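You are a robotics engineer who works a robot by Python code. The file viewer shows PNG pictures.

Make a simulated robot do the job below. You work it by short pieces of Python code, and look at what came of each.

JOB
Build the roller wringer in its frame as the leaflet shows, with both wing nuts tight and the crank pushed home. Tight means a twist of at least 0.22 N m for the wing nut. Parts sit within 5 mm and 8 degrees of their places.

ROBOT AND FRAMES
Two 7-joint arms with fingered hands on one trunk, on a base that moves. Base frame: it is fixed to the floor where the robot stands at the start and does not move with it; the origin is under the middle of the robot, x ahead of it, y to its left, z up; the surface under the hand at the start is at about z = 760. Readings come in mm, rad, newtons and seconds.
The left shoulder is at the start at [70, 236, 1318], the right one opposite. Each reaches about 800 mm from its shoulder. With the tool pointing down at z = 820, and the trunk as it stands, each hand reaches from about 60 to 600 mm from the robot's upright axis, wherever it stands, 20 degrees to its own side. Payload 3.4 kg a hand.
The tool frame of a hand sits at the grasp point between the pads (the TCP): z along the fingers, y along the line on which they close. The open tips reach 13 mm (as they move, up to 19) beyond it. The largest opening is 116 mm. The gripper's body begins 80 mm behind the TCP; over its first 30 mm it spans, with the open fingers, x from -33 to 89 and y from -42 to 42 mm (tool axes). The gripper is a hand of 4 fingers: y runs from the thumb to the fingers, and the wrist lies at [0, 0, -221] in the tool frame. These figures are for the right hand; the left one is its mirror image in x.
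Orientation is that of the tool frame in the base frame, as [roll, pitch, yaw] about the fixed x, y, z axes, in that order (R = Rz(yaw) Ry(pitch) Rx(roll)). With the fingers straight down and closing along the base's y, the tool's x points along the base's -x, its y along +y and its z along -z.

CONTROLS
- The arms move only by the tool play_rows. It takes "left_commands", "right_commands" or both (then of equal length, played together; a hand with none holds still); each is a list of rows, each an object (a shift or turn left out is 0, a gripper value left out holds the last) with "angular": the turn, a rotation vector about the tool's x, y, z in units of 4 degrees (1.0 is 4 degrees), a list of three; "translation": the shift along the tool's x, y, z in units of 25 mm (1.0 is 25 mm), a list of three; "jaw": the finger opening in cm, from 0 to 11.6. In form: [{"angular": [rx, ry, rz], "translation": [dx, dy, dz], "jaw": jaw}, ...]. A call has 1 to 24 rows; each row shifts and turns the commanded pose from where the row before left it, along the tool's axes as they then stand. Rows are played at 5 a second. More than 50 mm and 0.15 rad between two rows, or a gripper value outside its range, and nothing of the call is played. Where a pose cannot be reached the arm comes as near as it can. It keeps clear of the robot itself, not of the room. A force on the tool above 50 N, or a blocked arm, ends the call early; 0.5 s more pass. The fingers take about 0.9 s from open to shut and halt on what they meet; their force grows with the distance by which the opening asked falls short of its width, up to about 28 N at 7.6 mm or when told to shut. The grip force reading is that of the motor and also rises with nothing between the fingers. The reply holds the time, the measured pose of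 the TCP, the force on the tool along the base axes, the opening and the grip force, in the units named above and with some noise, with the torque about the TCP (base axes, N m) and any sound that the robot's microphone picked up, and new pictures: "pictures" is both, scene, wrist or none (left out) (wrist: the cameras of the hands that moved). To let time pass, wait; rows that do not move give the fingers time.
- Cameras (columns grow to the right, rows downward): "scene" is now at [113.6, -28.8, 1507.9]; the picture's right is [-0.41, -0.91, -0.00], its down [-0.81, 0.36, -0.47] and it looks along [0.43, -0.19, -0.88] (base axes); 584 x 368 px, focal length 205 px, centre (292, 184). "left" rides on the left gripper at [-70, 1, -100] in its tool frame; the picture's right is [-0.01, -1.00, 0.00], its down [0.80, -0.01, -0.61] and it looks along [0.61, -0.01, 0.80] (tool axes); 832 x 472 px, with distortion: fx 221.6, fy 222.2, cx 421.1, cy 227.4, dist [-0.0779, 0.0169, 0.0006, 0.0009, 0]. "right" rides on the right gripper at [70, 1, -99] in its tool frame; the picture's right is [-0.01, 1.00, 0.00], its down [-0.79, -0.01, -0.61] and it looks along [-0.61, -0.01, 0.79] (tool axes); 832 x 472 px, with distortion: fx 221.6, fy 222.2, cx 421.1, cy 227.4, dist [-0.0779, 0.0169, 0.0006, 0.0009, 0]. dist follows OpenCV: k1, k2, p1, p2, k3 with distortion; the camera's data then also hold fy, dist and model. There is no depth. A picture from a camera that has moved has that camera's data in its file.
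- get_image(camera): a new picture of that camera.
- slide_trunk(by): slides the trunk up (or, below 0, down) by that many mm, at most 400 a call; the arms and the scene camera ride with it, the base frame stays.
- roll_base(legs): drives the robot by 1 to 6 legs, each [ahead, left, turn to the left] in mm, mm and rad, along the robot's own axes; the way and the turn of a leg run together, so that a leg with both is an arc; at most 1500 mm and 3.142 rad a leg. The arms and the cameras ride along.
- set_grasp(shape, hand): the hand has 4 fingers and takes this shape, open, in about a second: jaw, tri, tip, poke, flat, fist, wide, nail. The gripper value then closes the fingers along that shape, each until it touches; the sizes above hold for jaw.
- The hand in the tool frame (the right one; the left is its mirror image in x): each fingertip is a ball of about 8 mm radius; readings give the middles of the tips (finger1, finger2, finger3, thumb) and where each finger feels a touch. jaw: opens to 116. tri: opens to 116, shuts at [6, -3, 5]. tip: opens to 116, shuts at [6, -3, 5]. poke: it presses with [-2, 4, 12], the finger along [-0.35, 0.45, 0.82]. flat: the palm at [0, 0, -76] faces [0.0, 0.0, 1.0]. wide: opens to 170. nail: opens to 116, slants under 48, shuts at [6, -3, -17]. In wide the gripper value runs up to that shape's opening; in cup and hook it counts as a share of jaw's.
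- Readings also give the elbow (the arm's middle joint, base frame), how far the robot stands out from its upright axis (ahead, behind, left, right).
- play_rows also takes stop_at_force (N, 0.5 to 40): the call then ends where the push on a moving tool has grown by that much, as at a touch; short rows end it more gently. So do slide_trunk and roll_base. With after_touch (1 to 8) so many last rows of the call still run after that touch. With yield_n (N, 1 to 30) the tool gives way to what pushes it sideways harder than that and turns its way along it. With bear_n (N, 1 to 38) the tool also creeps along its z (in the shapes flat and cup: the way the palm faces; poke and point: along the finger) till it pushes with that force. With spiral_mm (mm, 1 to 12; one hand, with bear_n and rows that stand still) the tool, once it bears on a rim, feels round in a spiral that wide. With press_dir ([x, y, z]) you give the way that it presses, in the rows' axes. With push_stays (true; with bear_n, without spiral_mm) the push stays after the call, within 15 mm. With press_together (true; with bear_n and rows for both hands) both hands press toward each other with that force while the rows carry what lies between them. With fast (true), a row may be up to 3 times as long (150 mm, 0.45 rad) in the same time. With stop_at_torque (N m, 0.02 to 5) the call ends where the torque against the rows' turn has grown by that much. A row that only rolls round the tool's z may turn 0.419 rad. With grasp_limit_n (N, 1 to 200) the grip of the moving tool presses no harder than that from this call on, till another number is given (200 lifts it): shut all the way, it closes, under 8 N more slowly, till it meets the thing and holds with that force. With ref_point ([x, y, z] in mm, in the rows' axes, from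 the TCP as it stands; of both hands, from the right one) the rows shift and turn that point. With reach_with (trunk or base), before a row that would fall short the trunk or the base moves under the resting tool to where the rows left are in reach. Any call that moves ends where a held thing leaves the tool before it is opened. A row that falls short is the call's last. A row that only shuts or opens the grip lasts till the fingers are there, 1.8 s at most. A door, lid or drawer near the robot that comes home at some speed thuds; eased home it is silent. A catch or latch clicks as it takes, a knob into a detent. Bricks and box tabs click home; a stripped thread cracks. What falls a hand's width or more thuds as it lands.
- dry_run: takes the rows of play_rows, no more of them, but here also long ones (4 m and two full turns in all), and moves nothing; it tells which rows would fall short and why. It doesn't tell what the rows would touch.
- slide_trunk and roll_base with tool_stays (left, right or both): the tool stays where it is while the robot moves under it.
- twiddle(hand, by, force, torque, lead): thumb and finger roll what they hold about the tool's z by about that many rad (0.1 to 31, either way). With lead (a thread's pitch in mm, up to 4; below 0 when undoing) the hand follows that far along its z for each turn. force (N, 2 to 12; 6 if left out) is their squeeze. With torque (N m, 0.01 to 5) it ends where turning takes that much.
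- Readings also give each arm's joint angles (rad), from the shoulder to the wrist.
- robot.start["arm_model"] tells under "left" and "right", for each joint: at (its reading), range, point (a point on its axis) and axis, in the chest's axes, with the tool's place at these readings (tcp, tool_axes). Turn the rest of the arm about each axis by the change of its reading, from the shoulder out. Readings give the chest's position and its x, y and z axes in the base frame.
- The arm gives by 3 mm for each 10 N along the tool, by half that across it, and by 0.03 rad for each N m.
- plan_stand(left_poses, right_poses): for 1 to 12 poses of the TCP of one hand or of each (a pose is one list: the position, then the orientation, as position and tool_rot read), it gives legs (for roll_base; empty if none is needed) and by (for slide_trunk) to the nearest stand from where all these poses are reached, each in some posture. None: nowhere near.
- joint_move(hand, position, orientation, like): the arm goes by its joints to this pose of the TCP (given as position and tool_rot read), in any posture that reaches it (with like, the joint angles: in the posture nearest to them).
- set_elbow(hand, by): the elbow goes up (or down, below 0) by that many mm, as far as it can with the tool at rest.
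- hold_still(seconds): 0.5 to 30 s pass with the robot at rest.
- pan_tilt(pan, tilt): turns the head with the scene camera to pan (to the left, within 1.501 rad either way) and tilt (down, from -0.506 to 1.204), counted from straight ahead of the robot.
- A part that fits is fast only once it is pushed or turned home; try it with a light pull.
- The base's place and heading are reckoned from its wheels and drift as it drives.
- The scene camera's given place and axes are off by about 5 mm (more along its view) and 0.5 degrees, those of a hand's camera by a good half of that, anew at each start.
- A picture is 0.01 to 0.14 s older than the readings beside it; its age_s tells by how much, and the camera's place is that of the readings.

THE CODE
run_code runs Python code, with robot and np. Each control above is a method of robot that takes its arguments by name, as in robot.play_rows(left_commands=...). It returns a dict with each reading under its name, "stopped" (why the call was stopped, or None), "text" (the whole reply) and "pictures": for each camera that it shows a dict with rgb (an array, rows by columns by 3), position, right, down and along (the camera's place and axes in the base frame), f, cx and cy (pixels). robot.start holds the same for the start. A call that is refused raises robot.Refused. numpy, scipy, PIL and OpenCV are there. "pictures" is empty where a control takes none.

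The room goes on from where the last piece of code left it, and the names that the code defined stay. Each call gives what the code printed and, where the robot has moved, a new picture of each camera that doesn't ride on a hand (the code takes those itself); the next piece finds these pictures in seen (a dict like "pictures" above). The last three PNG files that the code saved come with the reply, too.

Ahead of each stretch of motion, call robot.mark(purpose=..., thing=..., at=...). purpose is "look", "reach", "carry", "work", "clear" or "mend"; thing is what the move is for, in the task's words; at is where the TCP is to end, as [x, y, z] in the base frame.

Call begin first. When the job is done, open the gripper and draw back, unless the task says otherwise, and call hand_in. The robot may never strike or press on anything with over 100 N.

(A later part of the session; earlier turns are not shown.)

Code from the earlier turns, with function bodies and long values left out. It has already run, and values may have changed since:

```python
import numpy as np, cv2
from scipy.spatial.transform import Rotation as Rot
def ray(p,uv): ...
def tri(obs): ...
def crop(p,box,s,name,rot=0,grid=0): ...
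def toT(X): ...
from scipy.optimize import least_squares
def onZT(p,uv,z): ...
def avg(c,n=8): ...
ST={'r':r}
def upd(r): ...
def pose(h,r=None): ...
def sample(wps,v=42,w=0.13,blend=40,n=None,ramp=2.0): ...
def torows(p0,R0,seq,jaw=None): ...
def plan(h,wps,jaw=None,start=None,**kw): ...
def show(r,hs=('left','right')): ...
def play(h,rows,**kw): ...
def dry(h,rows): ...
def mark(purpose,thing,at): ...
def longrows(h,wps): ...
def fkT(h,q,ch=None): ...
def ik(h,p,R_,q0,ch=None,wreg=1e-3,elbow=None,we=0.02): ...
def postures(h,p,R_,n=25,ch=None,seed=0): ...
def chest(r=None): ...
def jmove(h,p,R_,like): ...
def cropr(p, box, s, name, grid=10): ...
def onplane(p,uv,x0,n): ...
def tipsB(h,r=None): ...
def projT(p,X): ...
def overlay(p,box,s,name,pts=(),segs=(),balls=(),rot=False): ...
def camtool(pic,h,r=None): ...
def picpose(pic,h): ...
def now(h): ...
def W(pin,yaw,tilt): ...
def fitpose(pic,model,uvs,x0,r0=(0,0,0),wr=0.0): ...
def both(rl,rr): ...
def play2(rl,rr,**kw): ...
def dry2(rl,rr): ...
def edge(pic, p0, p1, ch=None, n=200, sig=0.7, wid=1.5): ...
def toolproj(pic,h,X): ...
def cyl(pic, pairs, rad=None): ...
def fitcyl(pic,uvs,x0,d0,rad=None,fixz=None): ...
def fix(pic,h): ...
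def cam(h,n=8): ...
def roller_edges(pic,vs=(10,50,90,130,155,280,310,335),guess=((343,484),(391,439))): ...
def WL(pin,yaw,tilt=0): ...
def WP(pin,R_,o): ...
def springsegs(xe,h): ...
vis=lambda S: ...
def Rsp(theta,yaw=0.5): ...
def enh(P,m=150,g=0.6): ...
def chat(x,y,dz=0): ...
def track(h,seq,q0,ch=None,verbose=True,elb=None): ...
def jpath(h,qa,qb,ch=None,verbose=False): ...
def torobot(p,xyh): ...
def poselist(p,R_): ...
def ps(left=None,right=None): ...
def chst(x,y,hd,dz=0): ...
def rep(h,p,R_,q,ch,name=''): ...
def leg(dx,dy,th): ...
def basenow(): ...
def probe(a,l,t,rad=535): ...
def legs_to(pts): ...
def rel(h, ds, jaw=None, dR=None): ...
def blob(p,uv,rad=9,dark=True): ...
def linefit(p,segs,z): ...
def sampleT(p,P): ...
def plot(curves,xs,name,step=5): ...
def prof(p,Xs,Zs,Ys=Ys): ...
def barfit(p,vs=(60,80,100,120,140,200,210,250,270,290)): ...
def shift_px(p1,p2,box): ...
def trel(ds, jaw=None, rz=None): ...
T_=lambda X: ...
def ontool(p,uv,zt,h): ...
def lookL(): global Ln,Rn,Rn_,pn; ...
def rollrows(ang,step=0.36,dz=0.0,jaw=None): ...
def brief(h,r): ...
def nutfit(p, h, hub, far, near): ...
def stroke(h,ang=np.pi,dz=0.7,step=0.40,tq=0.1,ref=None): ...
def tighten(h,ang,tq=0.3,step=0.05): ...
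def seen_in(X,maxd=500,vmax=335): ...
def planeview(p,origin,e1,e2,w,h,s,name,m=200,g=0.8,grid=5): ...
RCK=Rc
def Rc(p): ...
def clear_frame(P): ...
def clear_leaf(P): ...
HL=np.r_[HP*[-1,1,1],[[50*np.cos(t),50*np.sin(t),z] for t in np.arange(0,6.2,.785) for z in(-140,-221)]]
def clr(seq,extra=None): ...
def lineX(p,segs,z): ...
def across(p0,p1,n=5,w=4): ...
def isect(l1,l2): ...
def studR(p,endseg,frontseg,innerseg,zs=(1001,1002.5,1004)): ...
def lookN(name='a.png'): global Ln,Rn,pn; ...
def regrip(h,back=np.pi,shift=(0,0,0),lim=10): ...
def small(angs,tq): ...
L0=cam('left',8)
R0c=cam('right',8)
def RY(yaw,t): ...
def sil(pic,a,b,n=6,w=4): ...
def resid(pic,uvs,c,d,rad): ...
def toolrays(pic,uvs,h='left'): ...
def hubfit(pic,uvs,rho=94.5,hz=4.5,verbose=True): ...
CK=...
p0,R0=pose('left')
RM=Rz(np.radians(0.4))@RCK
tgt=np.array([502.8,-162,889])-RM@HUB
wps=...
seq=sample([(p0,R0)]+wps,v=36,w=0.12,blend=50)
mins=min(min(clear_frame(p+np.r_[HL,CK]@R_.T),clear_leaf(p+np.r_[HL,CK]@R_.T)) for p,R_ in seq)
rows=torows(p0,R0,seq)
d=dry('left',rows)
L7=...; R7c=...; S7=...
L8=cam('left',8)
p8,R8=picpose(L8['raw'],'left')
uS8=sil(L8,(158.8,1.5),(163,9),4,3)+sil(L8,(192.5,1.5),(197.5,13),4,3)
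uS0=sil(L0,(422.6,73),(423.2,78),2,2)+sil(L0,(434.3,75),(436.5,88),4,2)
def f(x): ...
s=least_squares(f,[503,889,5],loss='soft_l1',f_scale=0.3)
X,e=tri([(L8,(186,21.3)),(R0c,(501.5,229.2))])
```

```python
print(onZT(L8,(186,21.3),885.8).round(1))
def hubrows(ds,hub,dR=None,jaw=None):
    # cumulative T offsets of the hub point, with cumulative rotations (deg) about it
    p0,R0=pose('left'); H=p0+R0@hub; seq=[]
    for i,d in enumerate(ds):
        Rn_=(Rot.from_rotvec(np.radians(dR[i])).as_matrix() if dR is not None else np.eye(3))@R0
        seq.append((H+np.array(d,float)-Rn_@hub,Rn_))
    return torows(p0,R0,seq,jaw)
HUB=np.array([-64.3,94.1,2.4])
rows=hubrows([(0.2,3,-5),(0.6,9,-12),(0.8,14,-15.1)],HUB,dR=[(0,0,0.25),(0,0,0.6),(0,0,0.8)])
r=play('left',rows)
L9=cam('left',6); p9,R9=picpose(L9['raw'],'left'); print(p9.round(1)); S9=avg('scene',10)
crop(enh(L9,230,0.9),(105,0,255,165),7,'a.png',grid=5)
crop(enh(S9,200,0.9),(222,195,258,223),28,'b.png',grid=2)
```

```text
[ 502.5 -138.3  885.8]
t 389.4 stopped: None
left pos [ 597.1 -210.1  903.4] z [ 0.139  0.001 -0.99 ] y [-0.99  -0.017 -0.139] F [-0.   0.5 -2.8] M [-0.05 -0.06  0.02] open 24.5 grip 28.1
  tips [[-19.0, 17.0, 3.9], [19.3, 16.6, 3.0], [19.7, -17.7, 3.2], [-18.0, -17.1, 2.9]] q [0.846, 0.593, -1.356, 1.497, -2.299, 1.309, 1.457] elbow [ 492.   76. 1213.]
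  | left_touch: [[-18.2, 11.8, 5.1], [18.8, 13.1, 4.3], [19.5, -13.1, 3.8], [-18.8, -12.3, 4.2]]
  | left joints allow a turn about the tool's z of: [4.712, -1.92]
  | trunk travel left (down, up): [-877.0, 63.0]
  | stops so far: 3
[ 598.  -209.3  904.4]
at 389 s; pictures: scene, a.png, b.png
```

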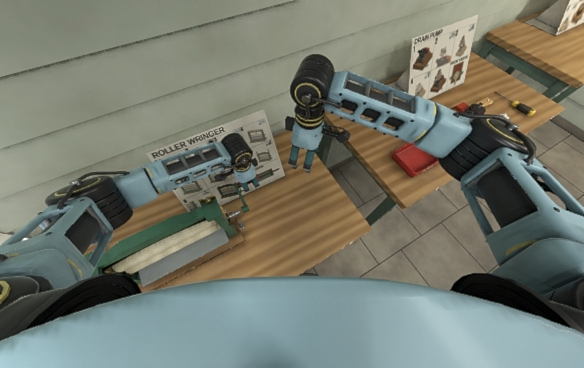

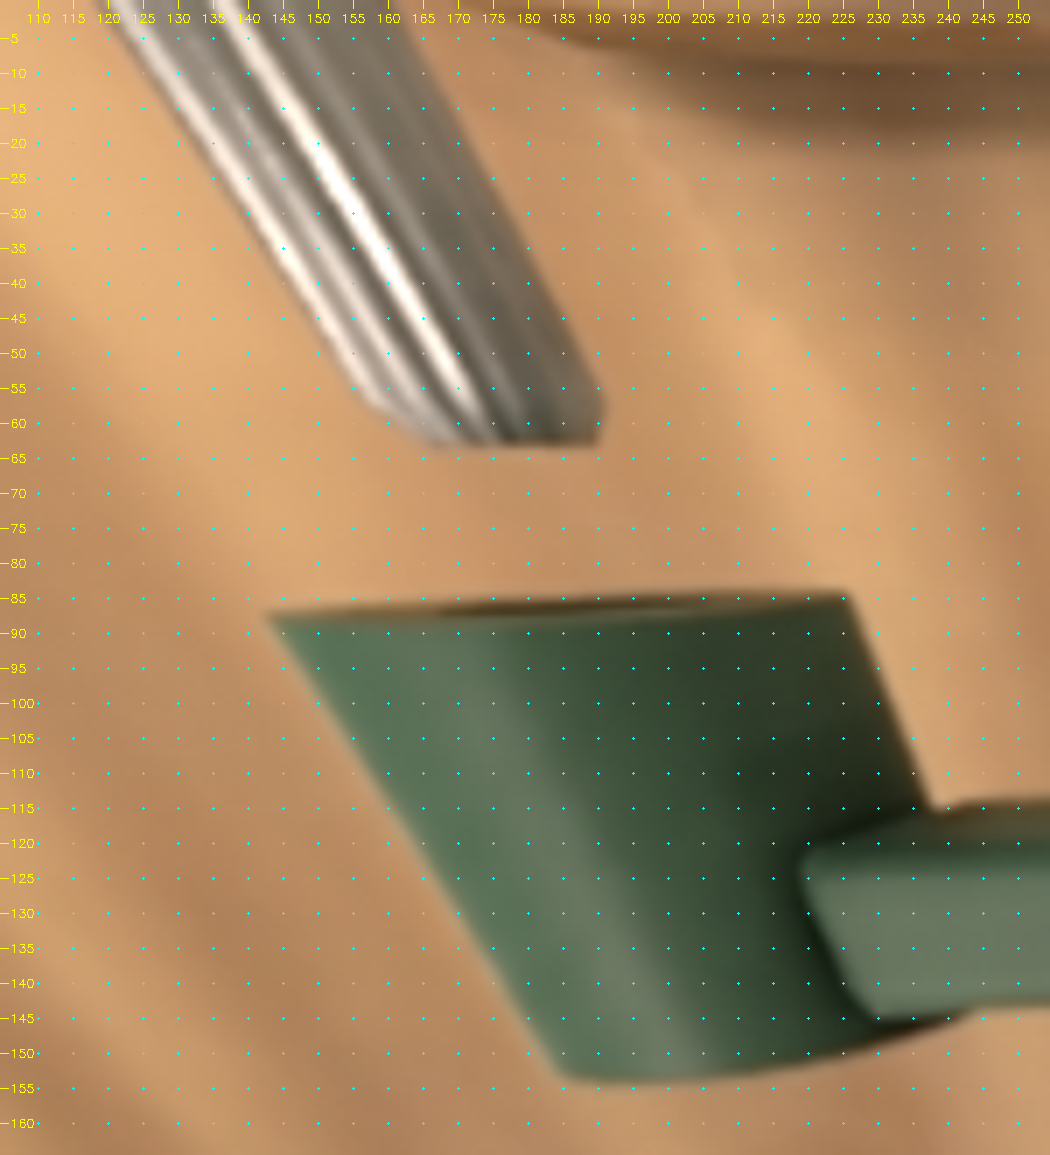

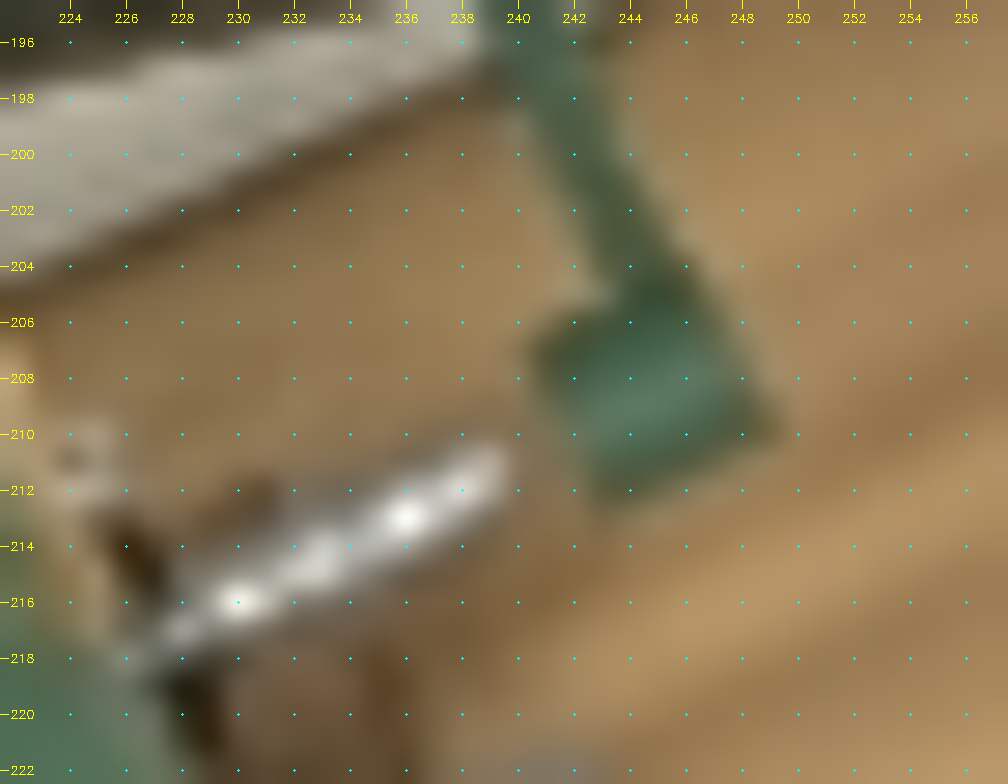

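```python
u=sil(L9,(146.5,93),(181,147))+sil(L9,(227.5,89),(235.5,111),4,3)
h9=hubfit(L9,u); H9=p9+R9@np.array([-64.3,h9[0],h9[1]]); print('hub face',H9.round(2),'axis',(-(R9@np.array([1,h9[2],h9[3]]))).round(4))
uSa=sil(L9,(120,3),(153,52),8,3); uSb=sil(L9,(163,3),(189,52),8,3)
o=toT(L9['position'])
# plane of each silhouette, and the middle plane
def pl(uvs):
    V=np.array([toT(ray(L9,uv)) for uv in uvs]); n=np.linalg.svd(V)[2][-1]; return n*np.sign(n[2])
na,nb=pl(uSa),pl(uSb); nm=(na+nb)/np.linalg.norm(na+nb); print('mid plane normal',nm.round(4),'hub offset along it',round(nm@(H9-o),2), 'half angle',np.degrees(np.arccos(na@nb))/2, 'dist for r=4.9',4.9/np.sin(np.arccos(na@nb)/2),'hub dist',np.linalg.norm((H9-o)[[0,2]]))
print('axis dir from 2 planes',(np.cross(na,nb)/np.linalg.norm(np.cross(na,nb))).round(3))
print('hub axis . nm', nm@(-(R9@np.array([1,h9[2],h9[3]]))))
X1,e=tri([(L9,(177.5,62.8)),(S9,(239.7,211.4))]); print('tip',toT(X1).round(1),e)
X2,e=tri([(L9,(184.5,86)),(S9,(241.6,209.9))]); print('hub',toT(X2).round(1),e, (toT(X1)-toT(X2)).round(1))
print(onZT(L9,(177.5,62.8),885.8).round(1))
def f(x):
    c=np.array([x[0],-135,x[1]]); d=np.array([-0.01,1,0]); d/=np.linalg.norm(d)
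    return np.r_[resid(L9,uSa+uSb,c,d,x[2]),resid(L0,uS0,c,d,x[2])]
s=least_squares(f,[503,889,5],loss='soft_l1',f_scale=0.3); print(s.x.round(2),s.fun.round(2))
planeview(S9,(503,-145,886),(0,-1,0),(1,0,0),90,50,12,'a.png',m=200,grid=5)
```

```text
[ 9.4083e+01  2.3740e+00  4.0000e-03 -3.0000e-03] [ 0.04  0.04  0.08  0.06  0.04  0.04  0.13  0.1   0.08  0.06 -0.09  0.09
 -0.06]
hub face [ 503.98 -146.67  889.12] axis [-0.0124  0.9998 -0.0036]
mid plane normal [-0.8169 -0.0127  0.5766] hub offset along it 0.75 half angle 2.0237058184214054 dist for r=4.9 138.75915126575595 hub dist 139.51645989759473
axis dir from 2 planes [ 0.109 -0.985  0.133]
hub axis . nm -0.004648091359279538
tip [ 504.1 -140.9  888.3] [array([3.5, 6. ]), array([-0.5,  0.3])]
hub [ 504.6 -148.6  891.5] [array([3.7, 6.2]), array([-0.5,  0.3])] [-0.5  7.7 -3.2]
[ 502.2 -138.9  885.8]
[502.89 886.58   4.87] [ 0.    0.02  0.02  0.01 -0.02  0.01 -0.01  0.06 -0.03 -0.04 -0.02 -0.04
  0.05  0.02  0.09  0.07 -0.67  0.21 -0.17 -0.01  0.04  0.03]
at 389 s; pictures: a.png
```

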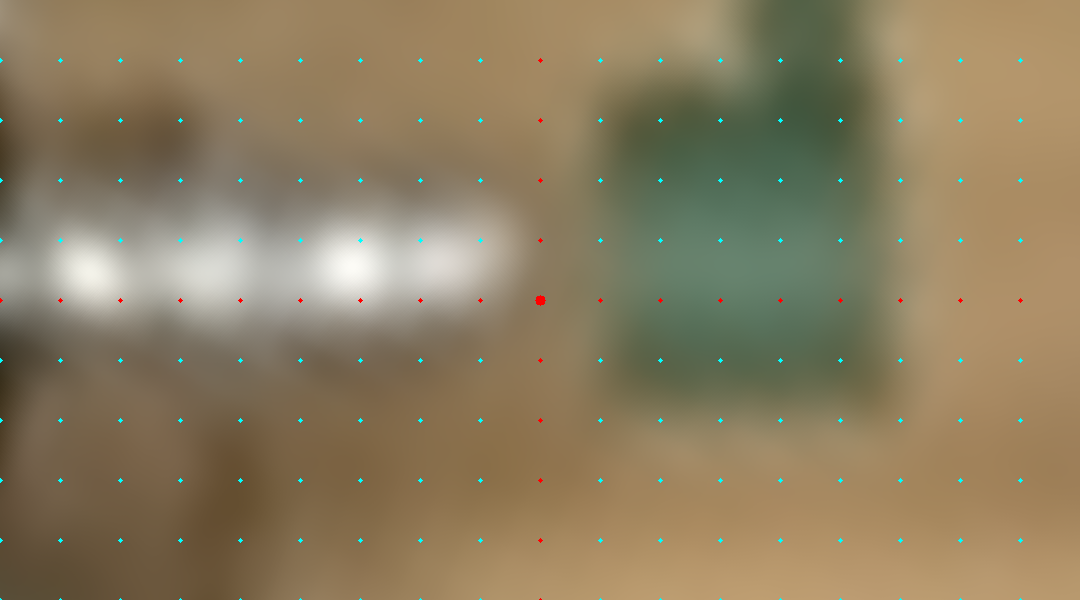

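```python
mark('work','crank',(597,-180,902))
ys=[1.5,3.5,5.5,7.5,9.5,11.5,14,16.5,19,21.5,24,26.5,28.5,30.5]
ds=[(-0.7*min(1,y/3.5)-0.012*y,y,-2.3*min(1,y/3.5)) for y in ys]
rows=rel('left',ds)
r=play('left',rows,stop_at_force=6)
L10=cam('left',6); p10,R10=picpose(L10['raw'],'left'); print(p10.round(1))
crop(enh(L10,230,0.9),(45,0,465,280),3,'a.png',grid=10)
```

```text
t 391.9 stopped: stopped in row 10 (left hand): the force on the tool changed by as much as was asked; the commanded pose now lies on the row's line, as far along as the tool got
left pos [ 597.4 -196.3  903.3] z [ 0.139  0.002 -0.99 ] y [-0.99  -0.022 -0.139] F [-0.8  0.1 -1.5] M [-0.02 -0.01  0.02] open 24.4 grip 28.0
  tips [[-18.7, 16.5, 3.2], [19.3, 16.6, 3.0], [19.7, -17.7, 3.2], [-18.0, -18.0, 2.5]] q [0.831, 0.639, -1.353, 1.539, -2.3, 1.299, 1.463] elbow [ 490.   85. 1214.]
  | left_touch: [[-17.9, 12.2, 5.7], [18.9, 12.1, 4.2], [19.2, -13.1, 3.9], [-18.6, -12.2, 3.4]]
  | left joints allow a turn about the tool's z of: [4.712, -1.92]
  | trunk travel left (down, up): [-876.0, 64.0]
  | stops so far: 3
  | stopped in row 10 (left hand): the force on the tool changed by as much as was asked; the commanded pose now lies on the row's line, as far along as the tool got
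[ 597.8 -195.8  901.6]
at 392 s; pictures: scene, a.png
```

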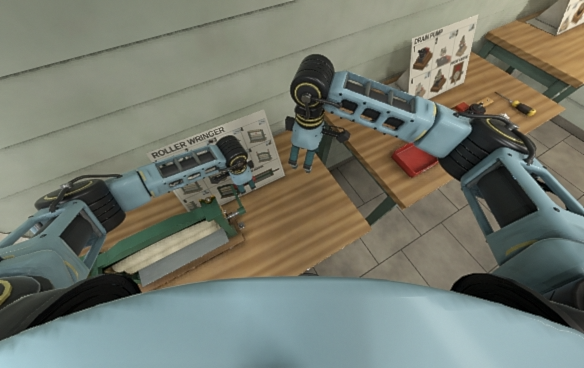

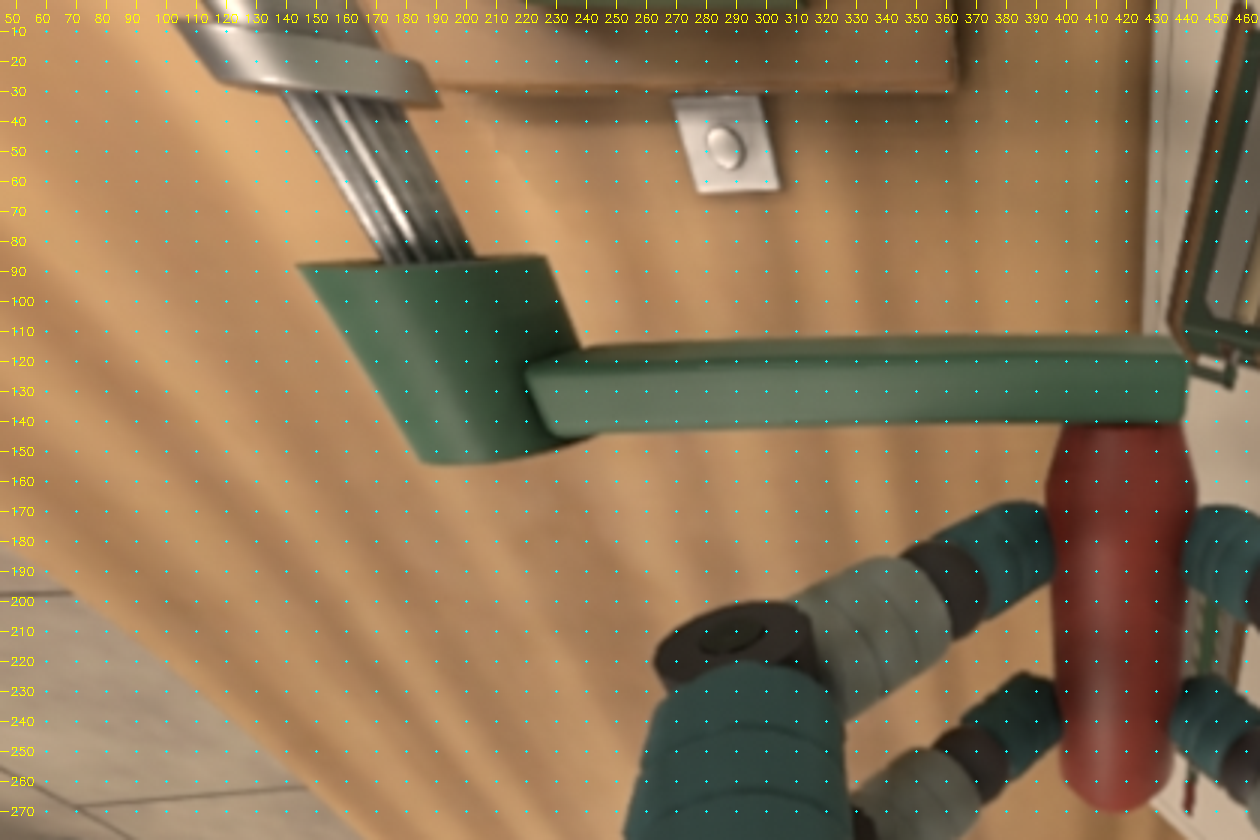

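```python
def shaftstate(Lx,ua,ub):
    pn,Rn=picpose(Lx['raw'],'left')
    u=sil(Lx,(146.5,93),(181,147),6,5)+sil(Lx,(227.5,89),(235.5,111),4,4)
    h=hubfit(Lx,u); H=pn+Rn@np.array([-64.3,h[0],h[1]]); ax=-(Rn@np.array([1,h[2],h[3]]))
    o=toT(Lx['position'])
    def pl(uvs):
        V=np.array([toT(ray(Lx,uv)) for uv in uvs]); n=np.linalg.svd(V)[2][-1]; return n*np.sign(n[2])
    na,nb=pl(sil(Lx,*ua,8,3)),pl(sil(Lx,*ub,8,3)); nm=(na+nb)/np.linalg.norm(na+nb)
    print('hub',H.round(1),'axis',ax.round(4),'offset',round(nm@(H-o),2),'angle',round(np.degrees(nm@ax),2))
shaftstate(L10,((141,35),(170,82)),((181,38),(202,81)))
print('collar face',onZT(L10,(160,32),887).round(1), 'hub face',onZT(L10,(185,86.5),887).round(1))
ys=[1.5,3,5,7,9,11,13,15,17,19]
rows=rel('left',[(-0.012*y,y,0) for y in ys])
r=play('left',rows,stop_at_force=15)
L11=cam('left',6); p11,R11=picpose(L11['raw'],'left'); print(p11.round(1))
crop(enh(L11,230,0.9),(45,0,465,280),3,'a.png',grid=10)
```

```text
[ 9.4029e+01  2.4350e+00  7.0000e-03 -5.0000e-03] [ 0.08  0.06  0.08  0.05  0.08  0.09  0.18  0.14  0.14  0.13 -0.15  0.14
 -0.1 ]
hub [ 503.5 -133.7  886.3] axis [-0.0156  0.9999 -0.0051] offset 0.18 angle -0.38
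collar face [ 504.2 -117.5  887. ] hub face [ 502.7 -133.8  887. ]
t 394.3 stopped: None
left pos [ 596.6 -179.1  902.2] z [ 0.139  0.002 -0.99 ] y [-0.99  -0.024 -0.139] F [ 2.  -4.1 -1.1] M [0.04 0.02 0.13] open 24.5 grip 28.4
  tips [[-18.7, 16.5, 3.2], [18.5, 16.1, 2.3], [19.0, -18.3, 3.4], [-18.0, -18.0, 2.5]] q [0.813, 0.698, -1.349, 1.59, -2.3, 1.285, 1.463] elbow [ 489.  103. 1217.]
  | left_touch: [[-19.3, 11.5, 4.0], [19.2, 12.2, 3.8], [19.3, -13.2, 4.5], [-18.3, -12.9, 3.4]]
  | left joints allow a turn about the tool's z of: [4.712, -1.92]
  | trunk travel left (down, up): [-876.0, 64.0]
  | stops so far: 3
[ 597.8 -179.2  901.4]
at 394 s; pictures: scene, a.png
```

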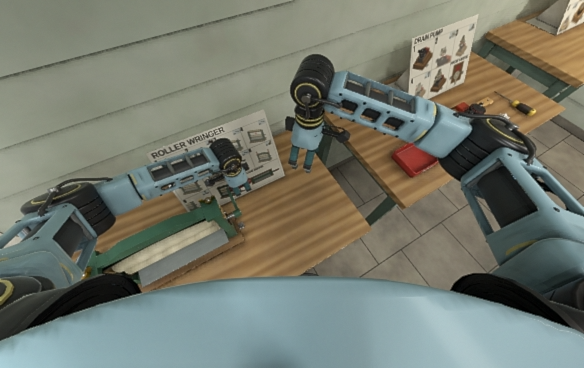

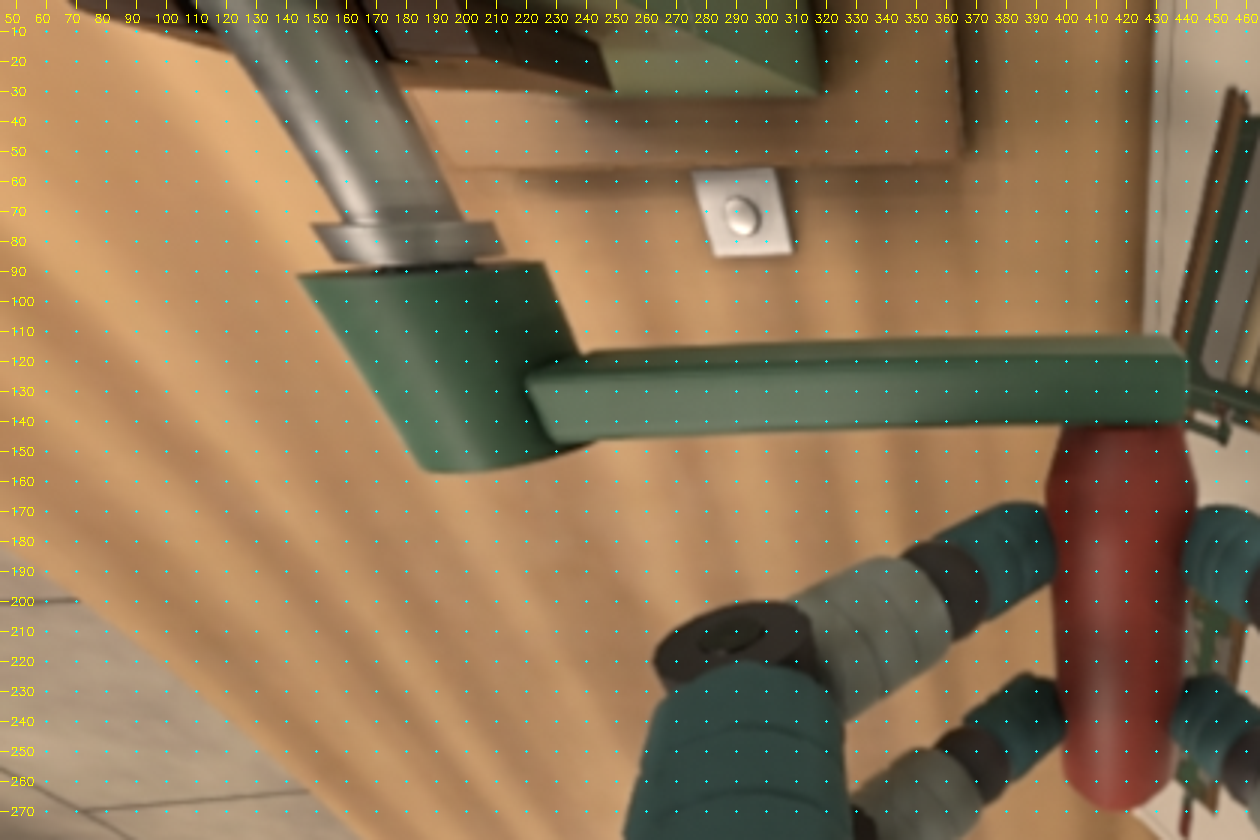

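```python
ys=[1,2,3,4,5]
rows=rel('left',[(0,y,0) for y in ys])+[{'translation':[0,0,0]}]*2
r=play('left',rows,stop_at_force=14)
L12=cam('left',6); p12,R12=picpose(L12['raw'],'left'); print(p12.round(1))
crop(enh(L12,230,0.9),(45,0,465,280),3,'a.png',grid=10)
crop(enh(L12,230,0.9),(130,60,250,120),9,'b.png',grid=5)
```

```text
t 395.8 stopped: None
left pos [ 596.4 -178.   902.9] z [ 0.14  0.   -0.99] y [-0.99  -0.024 -0.14 ] F [  6.3 -11.9  -1.9] M [ 0.04 -0.07  0.16] open 24.5 grip 28.1
  tips [[-18.7, 16.5, 3.2], [18.5, 16.1, 2.3], [19.0, -18.3, 3.4], [-18.0, -18.0, 2.5]] q [0.81, 0.714, -1.347, 1.607, -2.302, 1.281, 1.466] elbow [ 488.  107. 1218.]
  | left_mean force: [-0.17, -12.97, -2.14]
  | left_touch: [[-19.0, 11.1, 4.2], [19.4, 11.9, 4.1], [19.0, -12.8, 4.5], [-18.2, -13.9, 4.2]]
  | right_mean force: [-0.25, -0.11, 0.24]
  | left joints allow a turn about the tool's z of: [4.712, -1.92]
  | trunk travel left (down, up): [-876.0, 64.0]
  | heard: snap
  | stops so far: 3
[ 598.  -177.3  901.9]
at 396 s; pictures: scene, a.png, b.png
```

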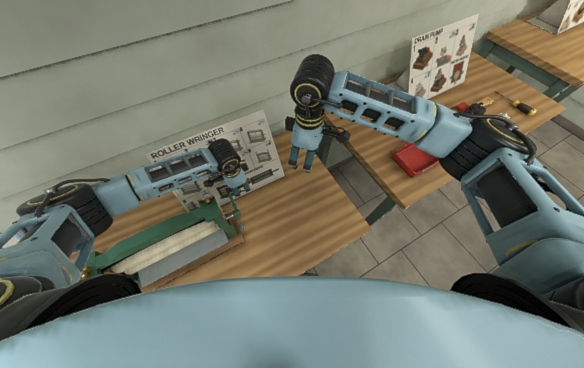

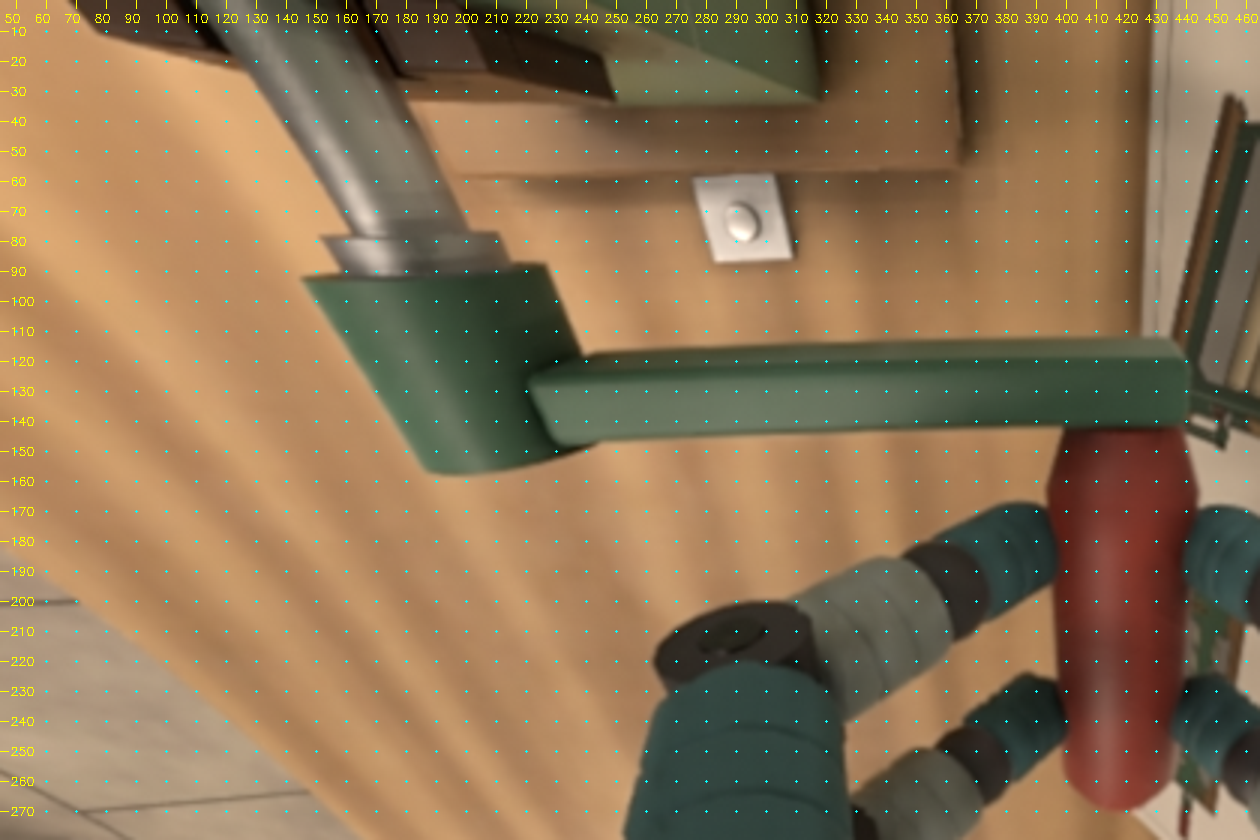

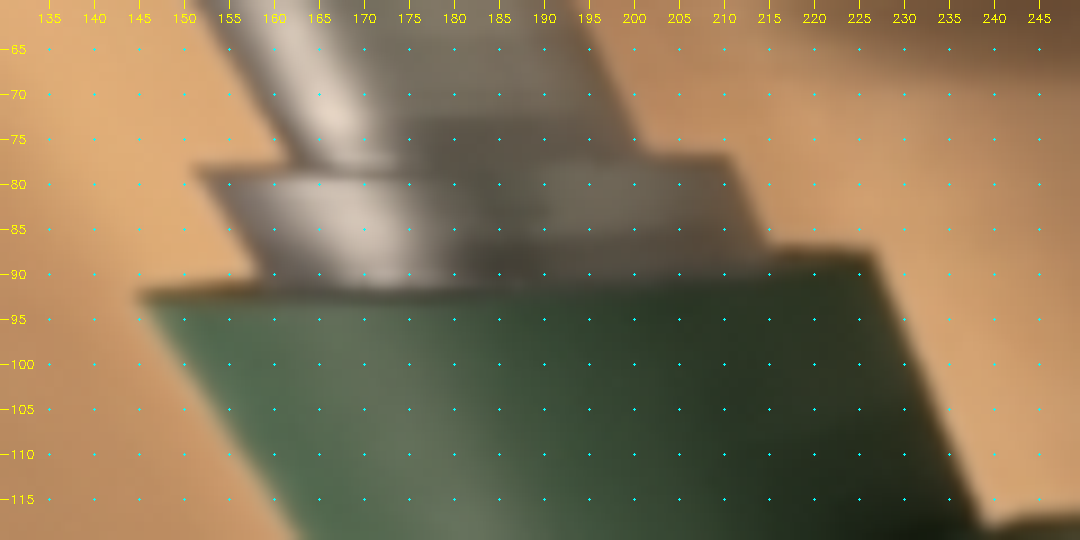

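```python
rows=rel('left',[(0.5,-2,0),(1,-4.5,0),(1,-6.5,0),(1,-7.5,0)])+[{'translation':[0,0,0]}]*3
r=play('left',rows)
L13=cam('left',6); p13,R13=picpose(L13['raw'],'left'); print(p13.round(1), toT(r['left_mean force']).round(1))
crop(enh(L13,230,0.9),(45,0,465,280),3,'a.png',grid=10)
crop(enh(L13,230,0.9),(130,60,250,120),9,'b.png',grid=5)
```

```text
t 397.3 stopped: None
left pos [ 597.7 -178.6  901.6] z [ 0.137  0.006 -0.991] y [-0.99  -0.026 -0.137] F [ 1.5  1.5 -2. ] M [0.03 0.01 0.08] open 24.4 grip 28.0
  tips [[-18.7, 16.5, 3.2], [18.5, 16.1, 2.3], [19.0, -18.3, 3.4], [-18.0, -18.0, 2.5]] q [0.813, 0.695, -1.349, 1.583, -2.299, 1.288, 1.461] elbow [ 489.  101. 1217.]
  | left_mean force: [2.65, -0.32, -0.94]
  | left_touch: [[-18.5, 11.3, 3.6], [18.8, 12.9, 4.7], [19.4, -12.8, 3.0], [-17.8, -13.6, 3.6]]
  | right_mean force: [-0.12, -0.04, -0.08]
  | left joints allow a turn about the tool's z of: [4.712, -1.92]
  | trunk travel left (down, up): [-876.0, 64.0]
  | stops so far: 3
[ 597.1 -177.8  901.9] [ 2.6  0.8 -0.9]
at 397 s; pictures: scene, a.png, b.png
```

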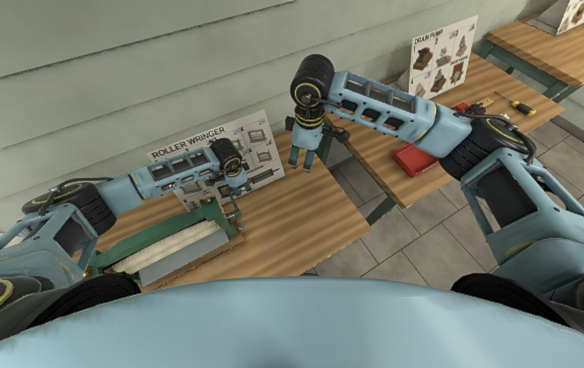

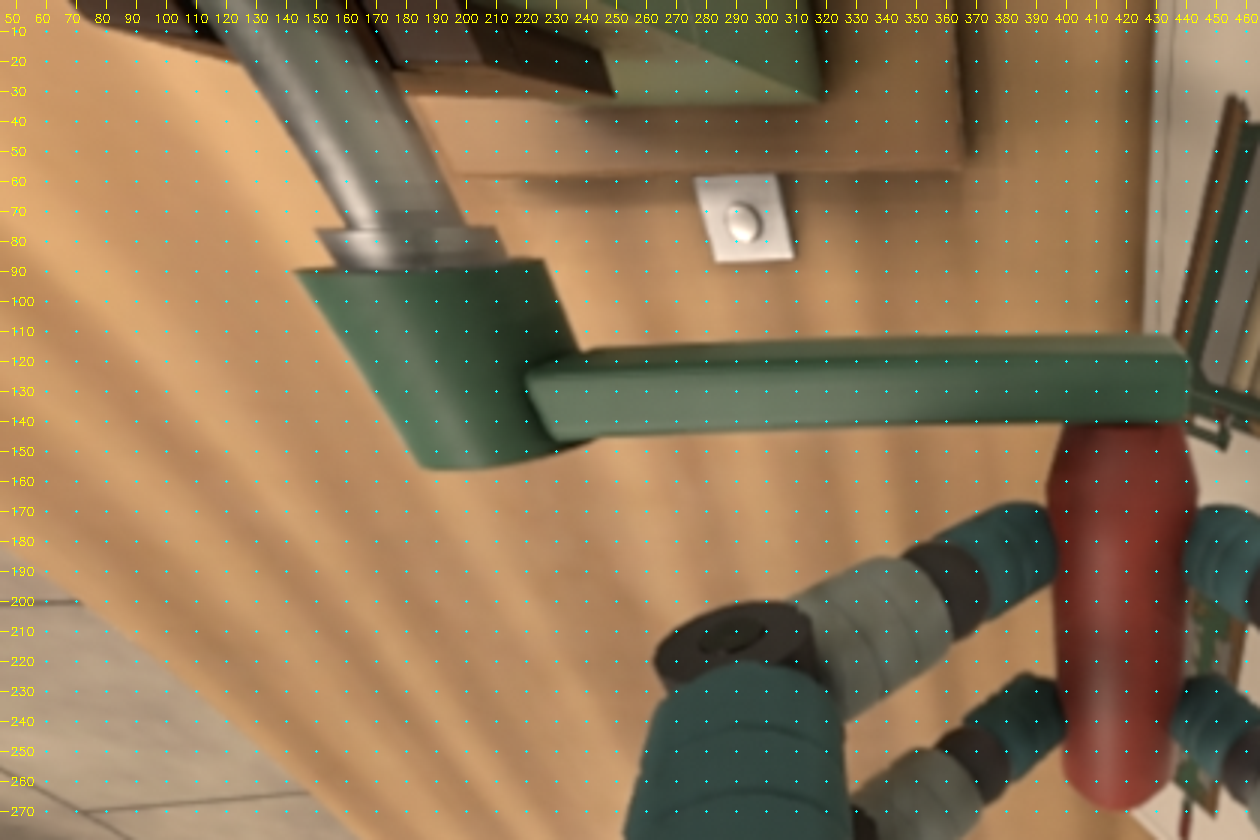

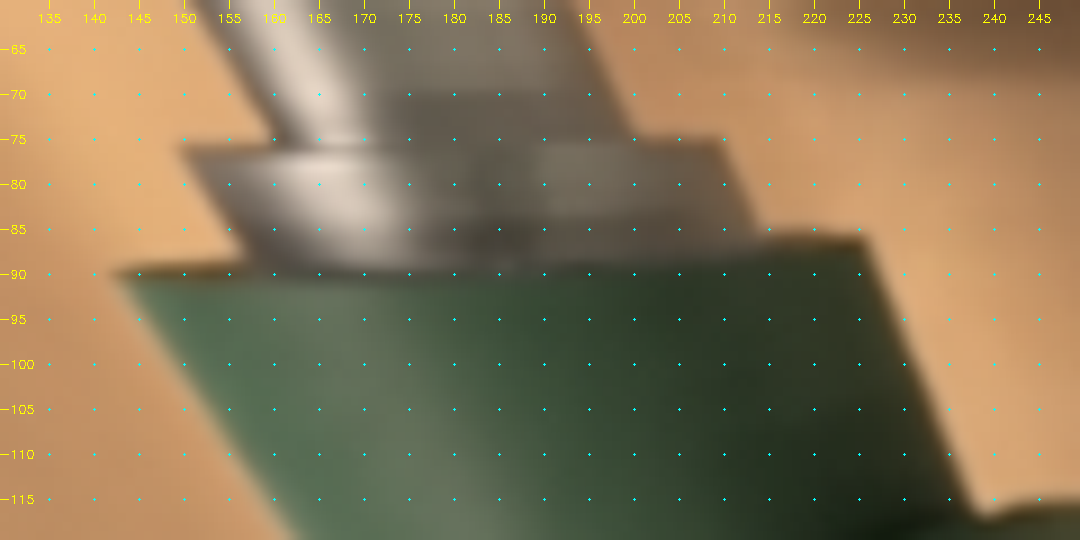

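```python
rows=rel('left',[(0.3,-1.2,0),(0.6,-2.4,0),(0.7,-3.2,0)])+[{'translation':[0,0,0]}]*3
r=play('left',rows)
L14=cam('left',6); p14,R14=picpose(L14['raw'],'left'); print(p14.round(1), toT(r['left_mean force']).round(1))
crop(enh(L14,230,0.9),(45,0,465,280),3,'a.png',grid=10)
crop(enh(L14,230,0.9),(130,60,250,120),9,'b.png',grid=5)
```

```text
t 398.6 stopped: None
left pos [ 598.3 -178.8  901.5] z [ 0.136  0.006 -0.991] y [-0.99  -0.027 -0.136] F [-0.5  7.2 -0.4] M [ 0.03 -0.03  0.06] open 24.4 grip 27.5
  tips [[-18.7, 16.5, 3.2], [18.5, 16.1, 2.3], [19.0, -16.8, 3.3], [-18.0, -18.0, 2.5]] q [0.817, 0.686, -1.349, 1.574, -2.297, 1.293, 1.457] elbow [ 490.  100. 1216.]
  | left_mean force: [2.48, 6.44, -0.81]
  | left_touch: [[-19.6, 10.7, 3.4], [18.9, 12.3, 4.8], [18.5, -13.1, 3.6], [-17.6, -13.2, 3.4]]
  | right_mean force: [0.18, 0.25, -0.1]
  | left joints allow a turn about the tool's z of: [4.712, -1.92]
  | trunk travel left (down, up): [-876.0, 64.0]
  | stops so far: 3
[ 598.5 -178.3  902. ] [-0.3  6.9 -0.8]
at 399 s; pictures: scene, a.png, b.png
```

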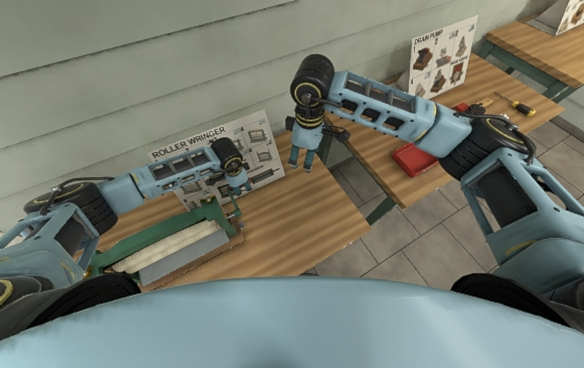

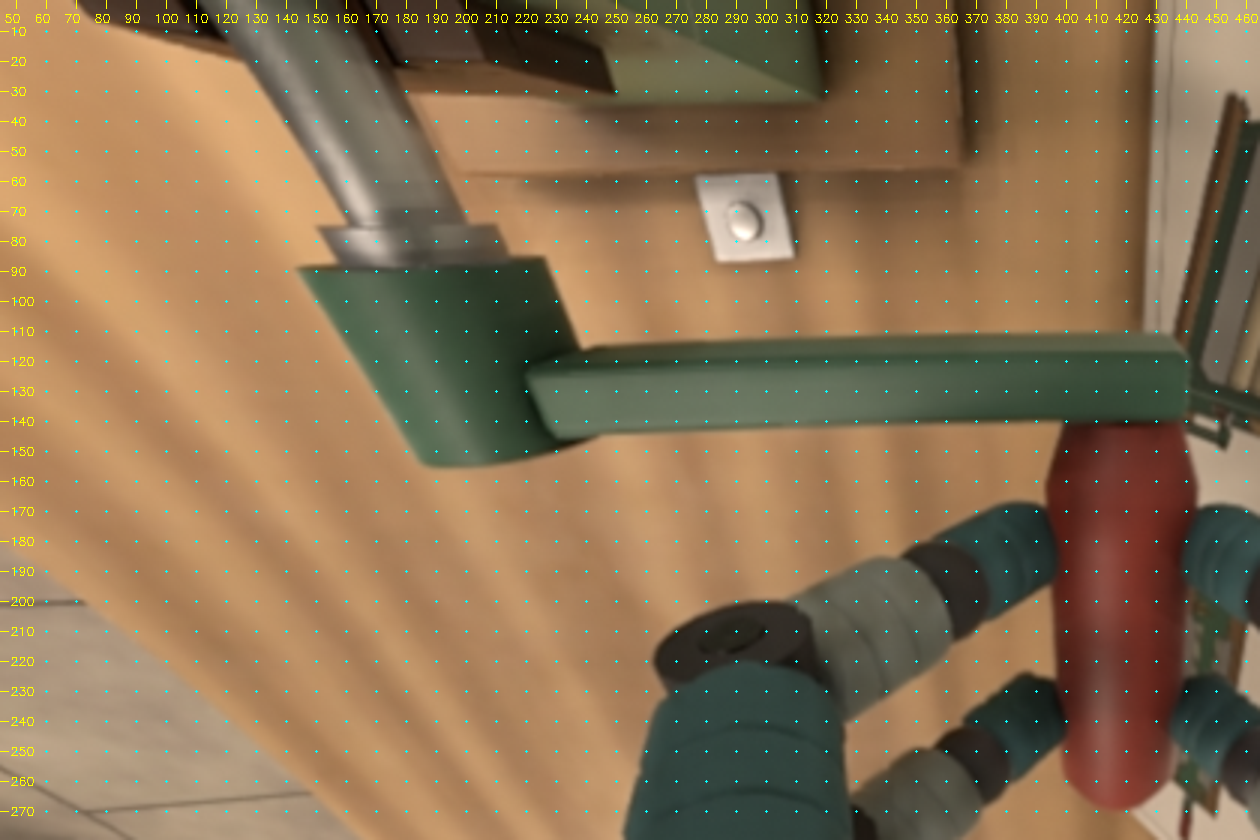

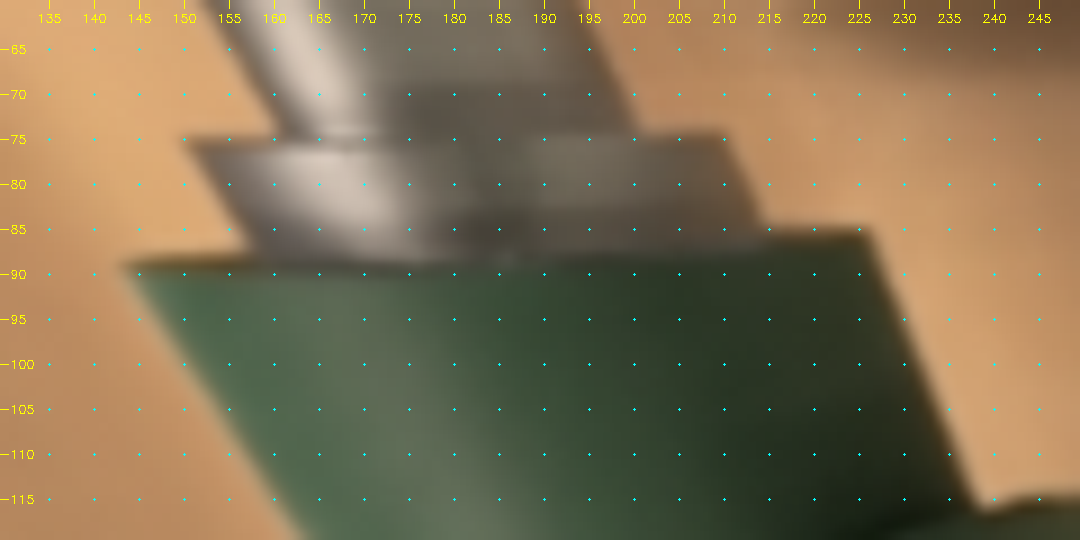

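```python
HUB=np.array([-63.5,94.0,2.4])
ax=np.array([-0.016,1,0])
angs=[0,1.0,3,6,9,12,14.5,16]
ds=[(-0.3,2.0,0),(-0.4,3.5,0)]+[(-0.4,3.5,0)]*6
rows=hubrows(ds,HUB,dR=[ax*a for a in angs])+[{'translation':[0,0,0]}]*2
p0,R0=pose('left'); H=p0+R0@HUB; print(H.round(1))
Rr=Rot.from_rotvec(np.radians(ax*16)).as_matrix()@R0; clr([(H-Rr@HUB,Rr)])
d=dry('left',rows)
mark('work','crank',H-Rr@HUB)
# first take the pull off, so the force guard counts from about zero
r=upd(robot.play_rows(left_commands=rows[:2])); brief('left',r)
r=play('left',rows[2:],stop_at_force=4)
L15=cam('left',6); p15,R15=picpose(L15['raw'],'left'); print(p15.round(1))
crop(enh(L15,230,0.9),(45,0,465,280),3,'a.png',grid=10)
```

```text
[ 503.9 -117.8  886.4]
[(26, 28)]
10 rows: every row is in reach
left fingertips at the last pose, as now bent (base frame): [[466.0, -383.0, 874.0], [451.0, -418.0, 874.0], [481.0, -430.0, 869.0], [496.0, -396.0, 870.0]]
t 399.7 pos [ 597.7 -179.1  900.6] yaw 91 F [ 0.6  2.2 -1. ] M [ 0.03 -0.05  0.14] open 24.4 grip 28.3 q7 1.44  []
t 401.5 stopped: None
left pos [ 598.6 -179.4  876.7] z [-0.132 -0.001 -0.991] y [-0.991 -0.02   0.132] F [ 2.6 -1.1 -2.1] M [0.11 0.   0.09] open 23.6 grip 28.0
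  tips [[-18.7, 16.5, 3.2], [18.5, 16.1, 2.3], [18.6, -18.1, 3.7], [-19.1, -17.7, 4.0]] q [0.822, 0.581, -1.283, 1.251, -1.993, 1.299, 1.147] elbow [ 489.   72. 1211.]
  | left_mean force: [2.3, -0.46, -2.14]
  | left_touch: [[-18.7, 11.3, 4.0], [19.3, 11.7, 4.0], [19.7, -12.7, 3.1], [-19.5, -14.4, 4.4]]
  | right_mean force: [-0.44, 0.41, 0.05]
  | left joints allow a turn about the tool's z of: [4.189, -1.92]
  | trunk travel left (down, up): [-876.0, 64.0]
  | stops so far: 3
[ 598.5 -177.7  875.8]
at 402 s; pictures: scene, a.png
```

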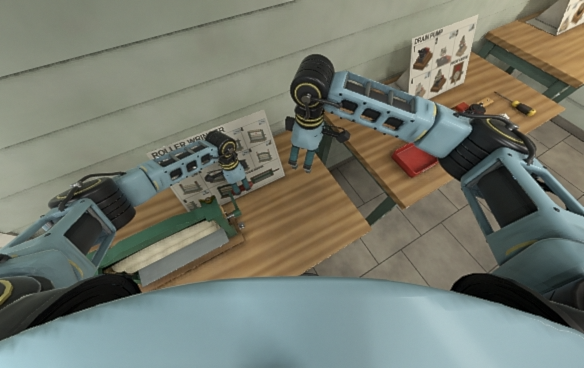

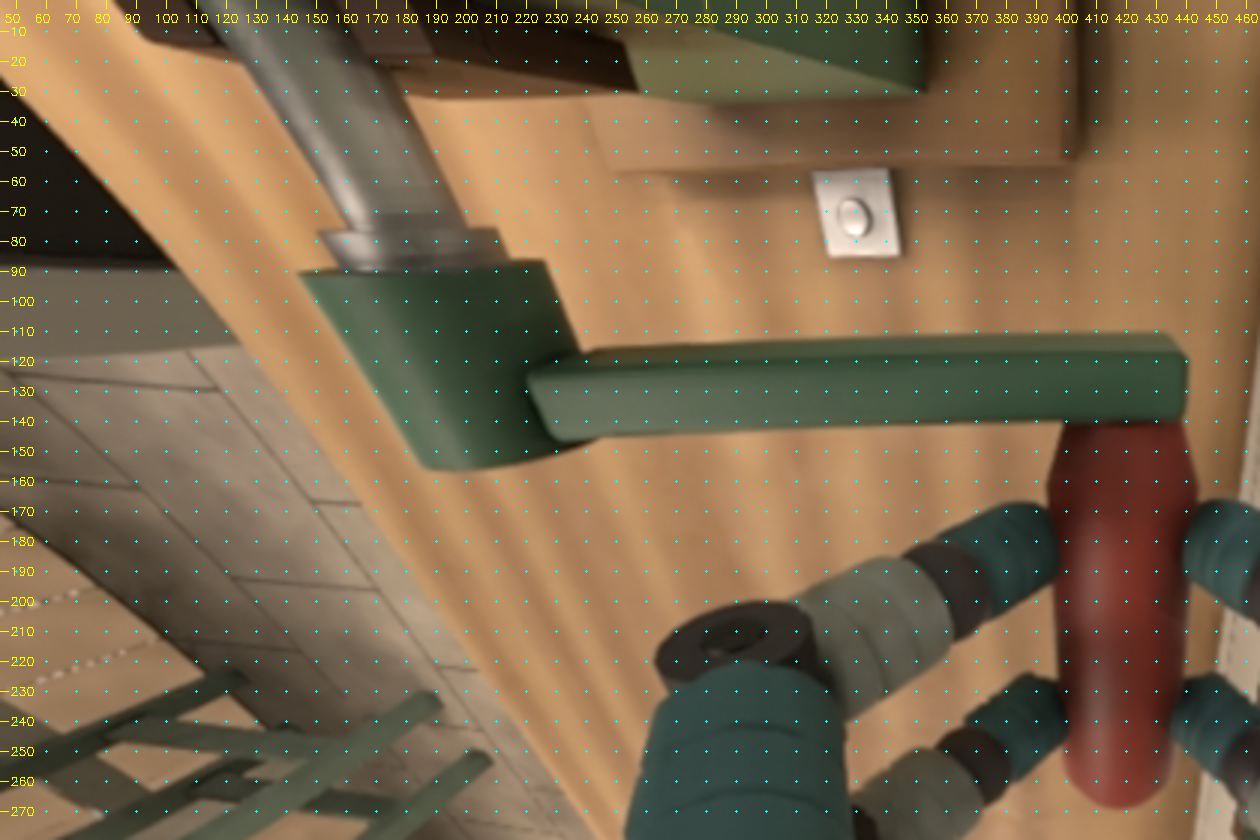

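```python
print(HL.round())
p0,R0=pose('left'); HD=np.array([0,-0.3,4.5])
hd0=p0+R0@HD; C=np.array([503.9,-117.8,886.4]); C=C+ax*(hd0[1]-C[1]); print(hd0.round(1),C.round(1),np.linalg.norm(hd0-C), np.degrees(np.arctan2(hd0[2]-C[2],hd0[0]-C[0])))
axn=ax/np.linalg.norm(ax)
def arcpose(a,b):
    Ra=Rot.from_rotvec(np.radians(a)*axn).as_matrix(); Rb=Rot.from_rotvec(np.radians(b)*axn).as_matrix()@R0
    return C+Ra@(hd0-C)-Rb@HD,Rb
N=16; w=np.minimum(1,np.minimum(np.arange(N)+.5,N-np.arange(N)-.5)/2); t=np.cumsum(w)/w.sum()
seq=[arcpose(66*x,24*x**1.5) for x in t]
clr(seq)
camp=np.array([[x,y,z] for x in (-89,-55) for y in (-23,23) for z in (-85,-125)])
print([round(clear_frame(p+camp@R_.T)) for p,R_ in seq])
print(seq[-1][0].round(1),seq[-1][1][:,2].round(2), (seq[-1][0]+HL@seq[-1][1].T)[:,2].min())
rows=torows(p0,R0,seq); d=dry('left',rows)
qs=track('left',seq[3::4],ST['r']['left_joint angles'])
```

```text
[[  30.  -30.   13.]
 [  30.   30.   13.]
 [  30.  -65.  -26.]
 [  30.   65.  -26.]
 [  30.  -42. -110.]
 [  30.   42. -110.]
 [ -30.  -30.   13.]
 [ -30.   30.   13.]
 [ -30.  -65.  -26.]
 [ -30.   65.  -26.]
 [ -30.  -42. -110.]
 [ -30.   42. -110.]
 [ -89.    0. -100.]
 [ -89.   20.  -90.]
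 [ -89.  -20.  -90.]
 [  50.    0. -140.]
 [  50.    0. -221.]
 [  35.   35. -140.]
 [  35.   35. -221.]
 [   0.   50. -140.]
 [   0.   50. -221.]
 [ -35.   35. -140.]
 [ -35.   35. -221.]
 [ -50.    0. -140.]
 [ -50.    0. -221.]
 [ -35.  -35. -140.]
 [ -35.  -35. -221.]
 [  -0.  -50. -140.]
 [  -0.  -50. -221.]
 [  35.  -35. -140.]
 [  35.  -35. -221.]]
[ 598.3 -179.4  872.2] [ 504.9 -179.4  886.4] 94.52183148191635 -8.640340661772703
[(26, 29), (22, 27), (20, 24), (18, 22), (16, 20), (15, 19), (13, 18), (13, 18), (15, 19), (17, 20), (19, 22), (21, 24), (23, 27), (21, 30), (19, 33), (18, 34)]
[38, 38, 39, 40, 39, 37, 36, 33, 31, 28, 26, 23, 19, 16, 13, 13]
[ 532.  -180.5  799.3] [-0.52 -0.01 -0.85] 772.3583518575405
16 rows: every row is in reach
left fingertips at the last pose, as now bent (base frame): [[405.0, -357.0, 804.0], [390.0, -392.0, 804.0], [416.0, -403.0, 785.0], [431.0, -367.0, 785.0]]
0 [ 593. -180.  854.] [ 0.81  0.51 -1.28  1.12 -1.97  1.27  1.08] err 0.0 elbow [ 487.   57. 1200.] clear 18
1 [ 576. -180.  828.] [ 0.78  0.41 -1.26  0.92 -1.89  1.27  0.94] err 0.0 elbow [ 477.   34. 1189.] clear 13
2 [ 553. -180.  808.] [ 0.77  0.27 -1.22  0.64 -1.8   1.31  0.76] err 0.0 elbow [ 4.650e+02 -1.000e+00  1.181e+03] clear 21
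3 [ 532. -180.  799.] [ 0.82  0.06 -1.18  0.2  -1.73  1.36  0.53] err 2.1 elbow [ 448.  -58. 1189.] clear 26
at 402 s; pictures: scene
```

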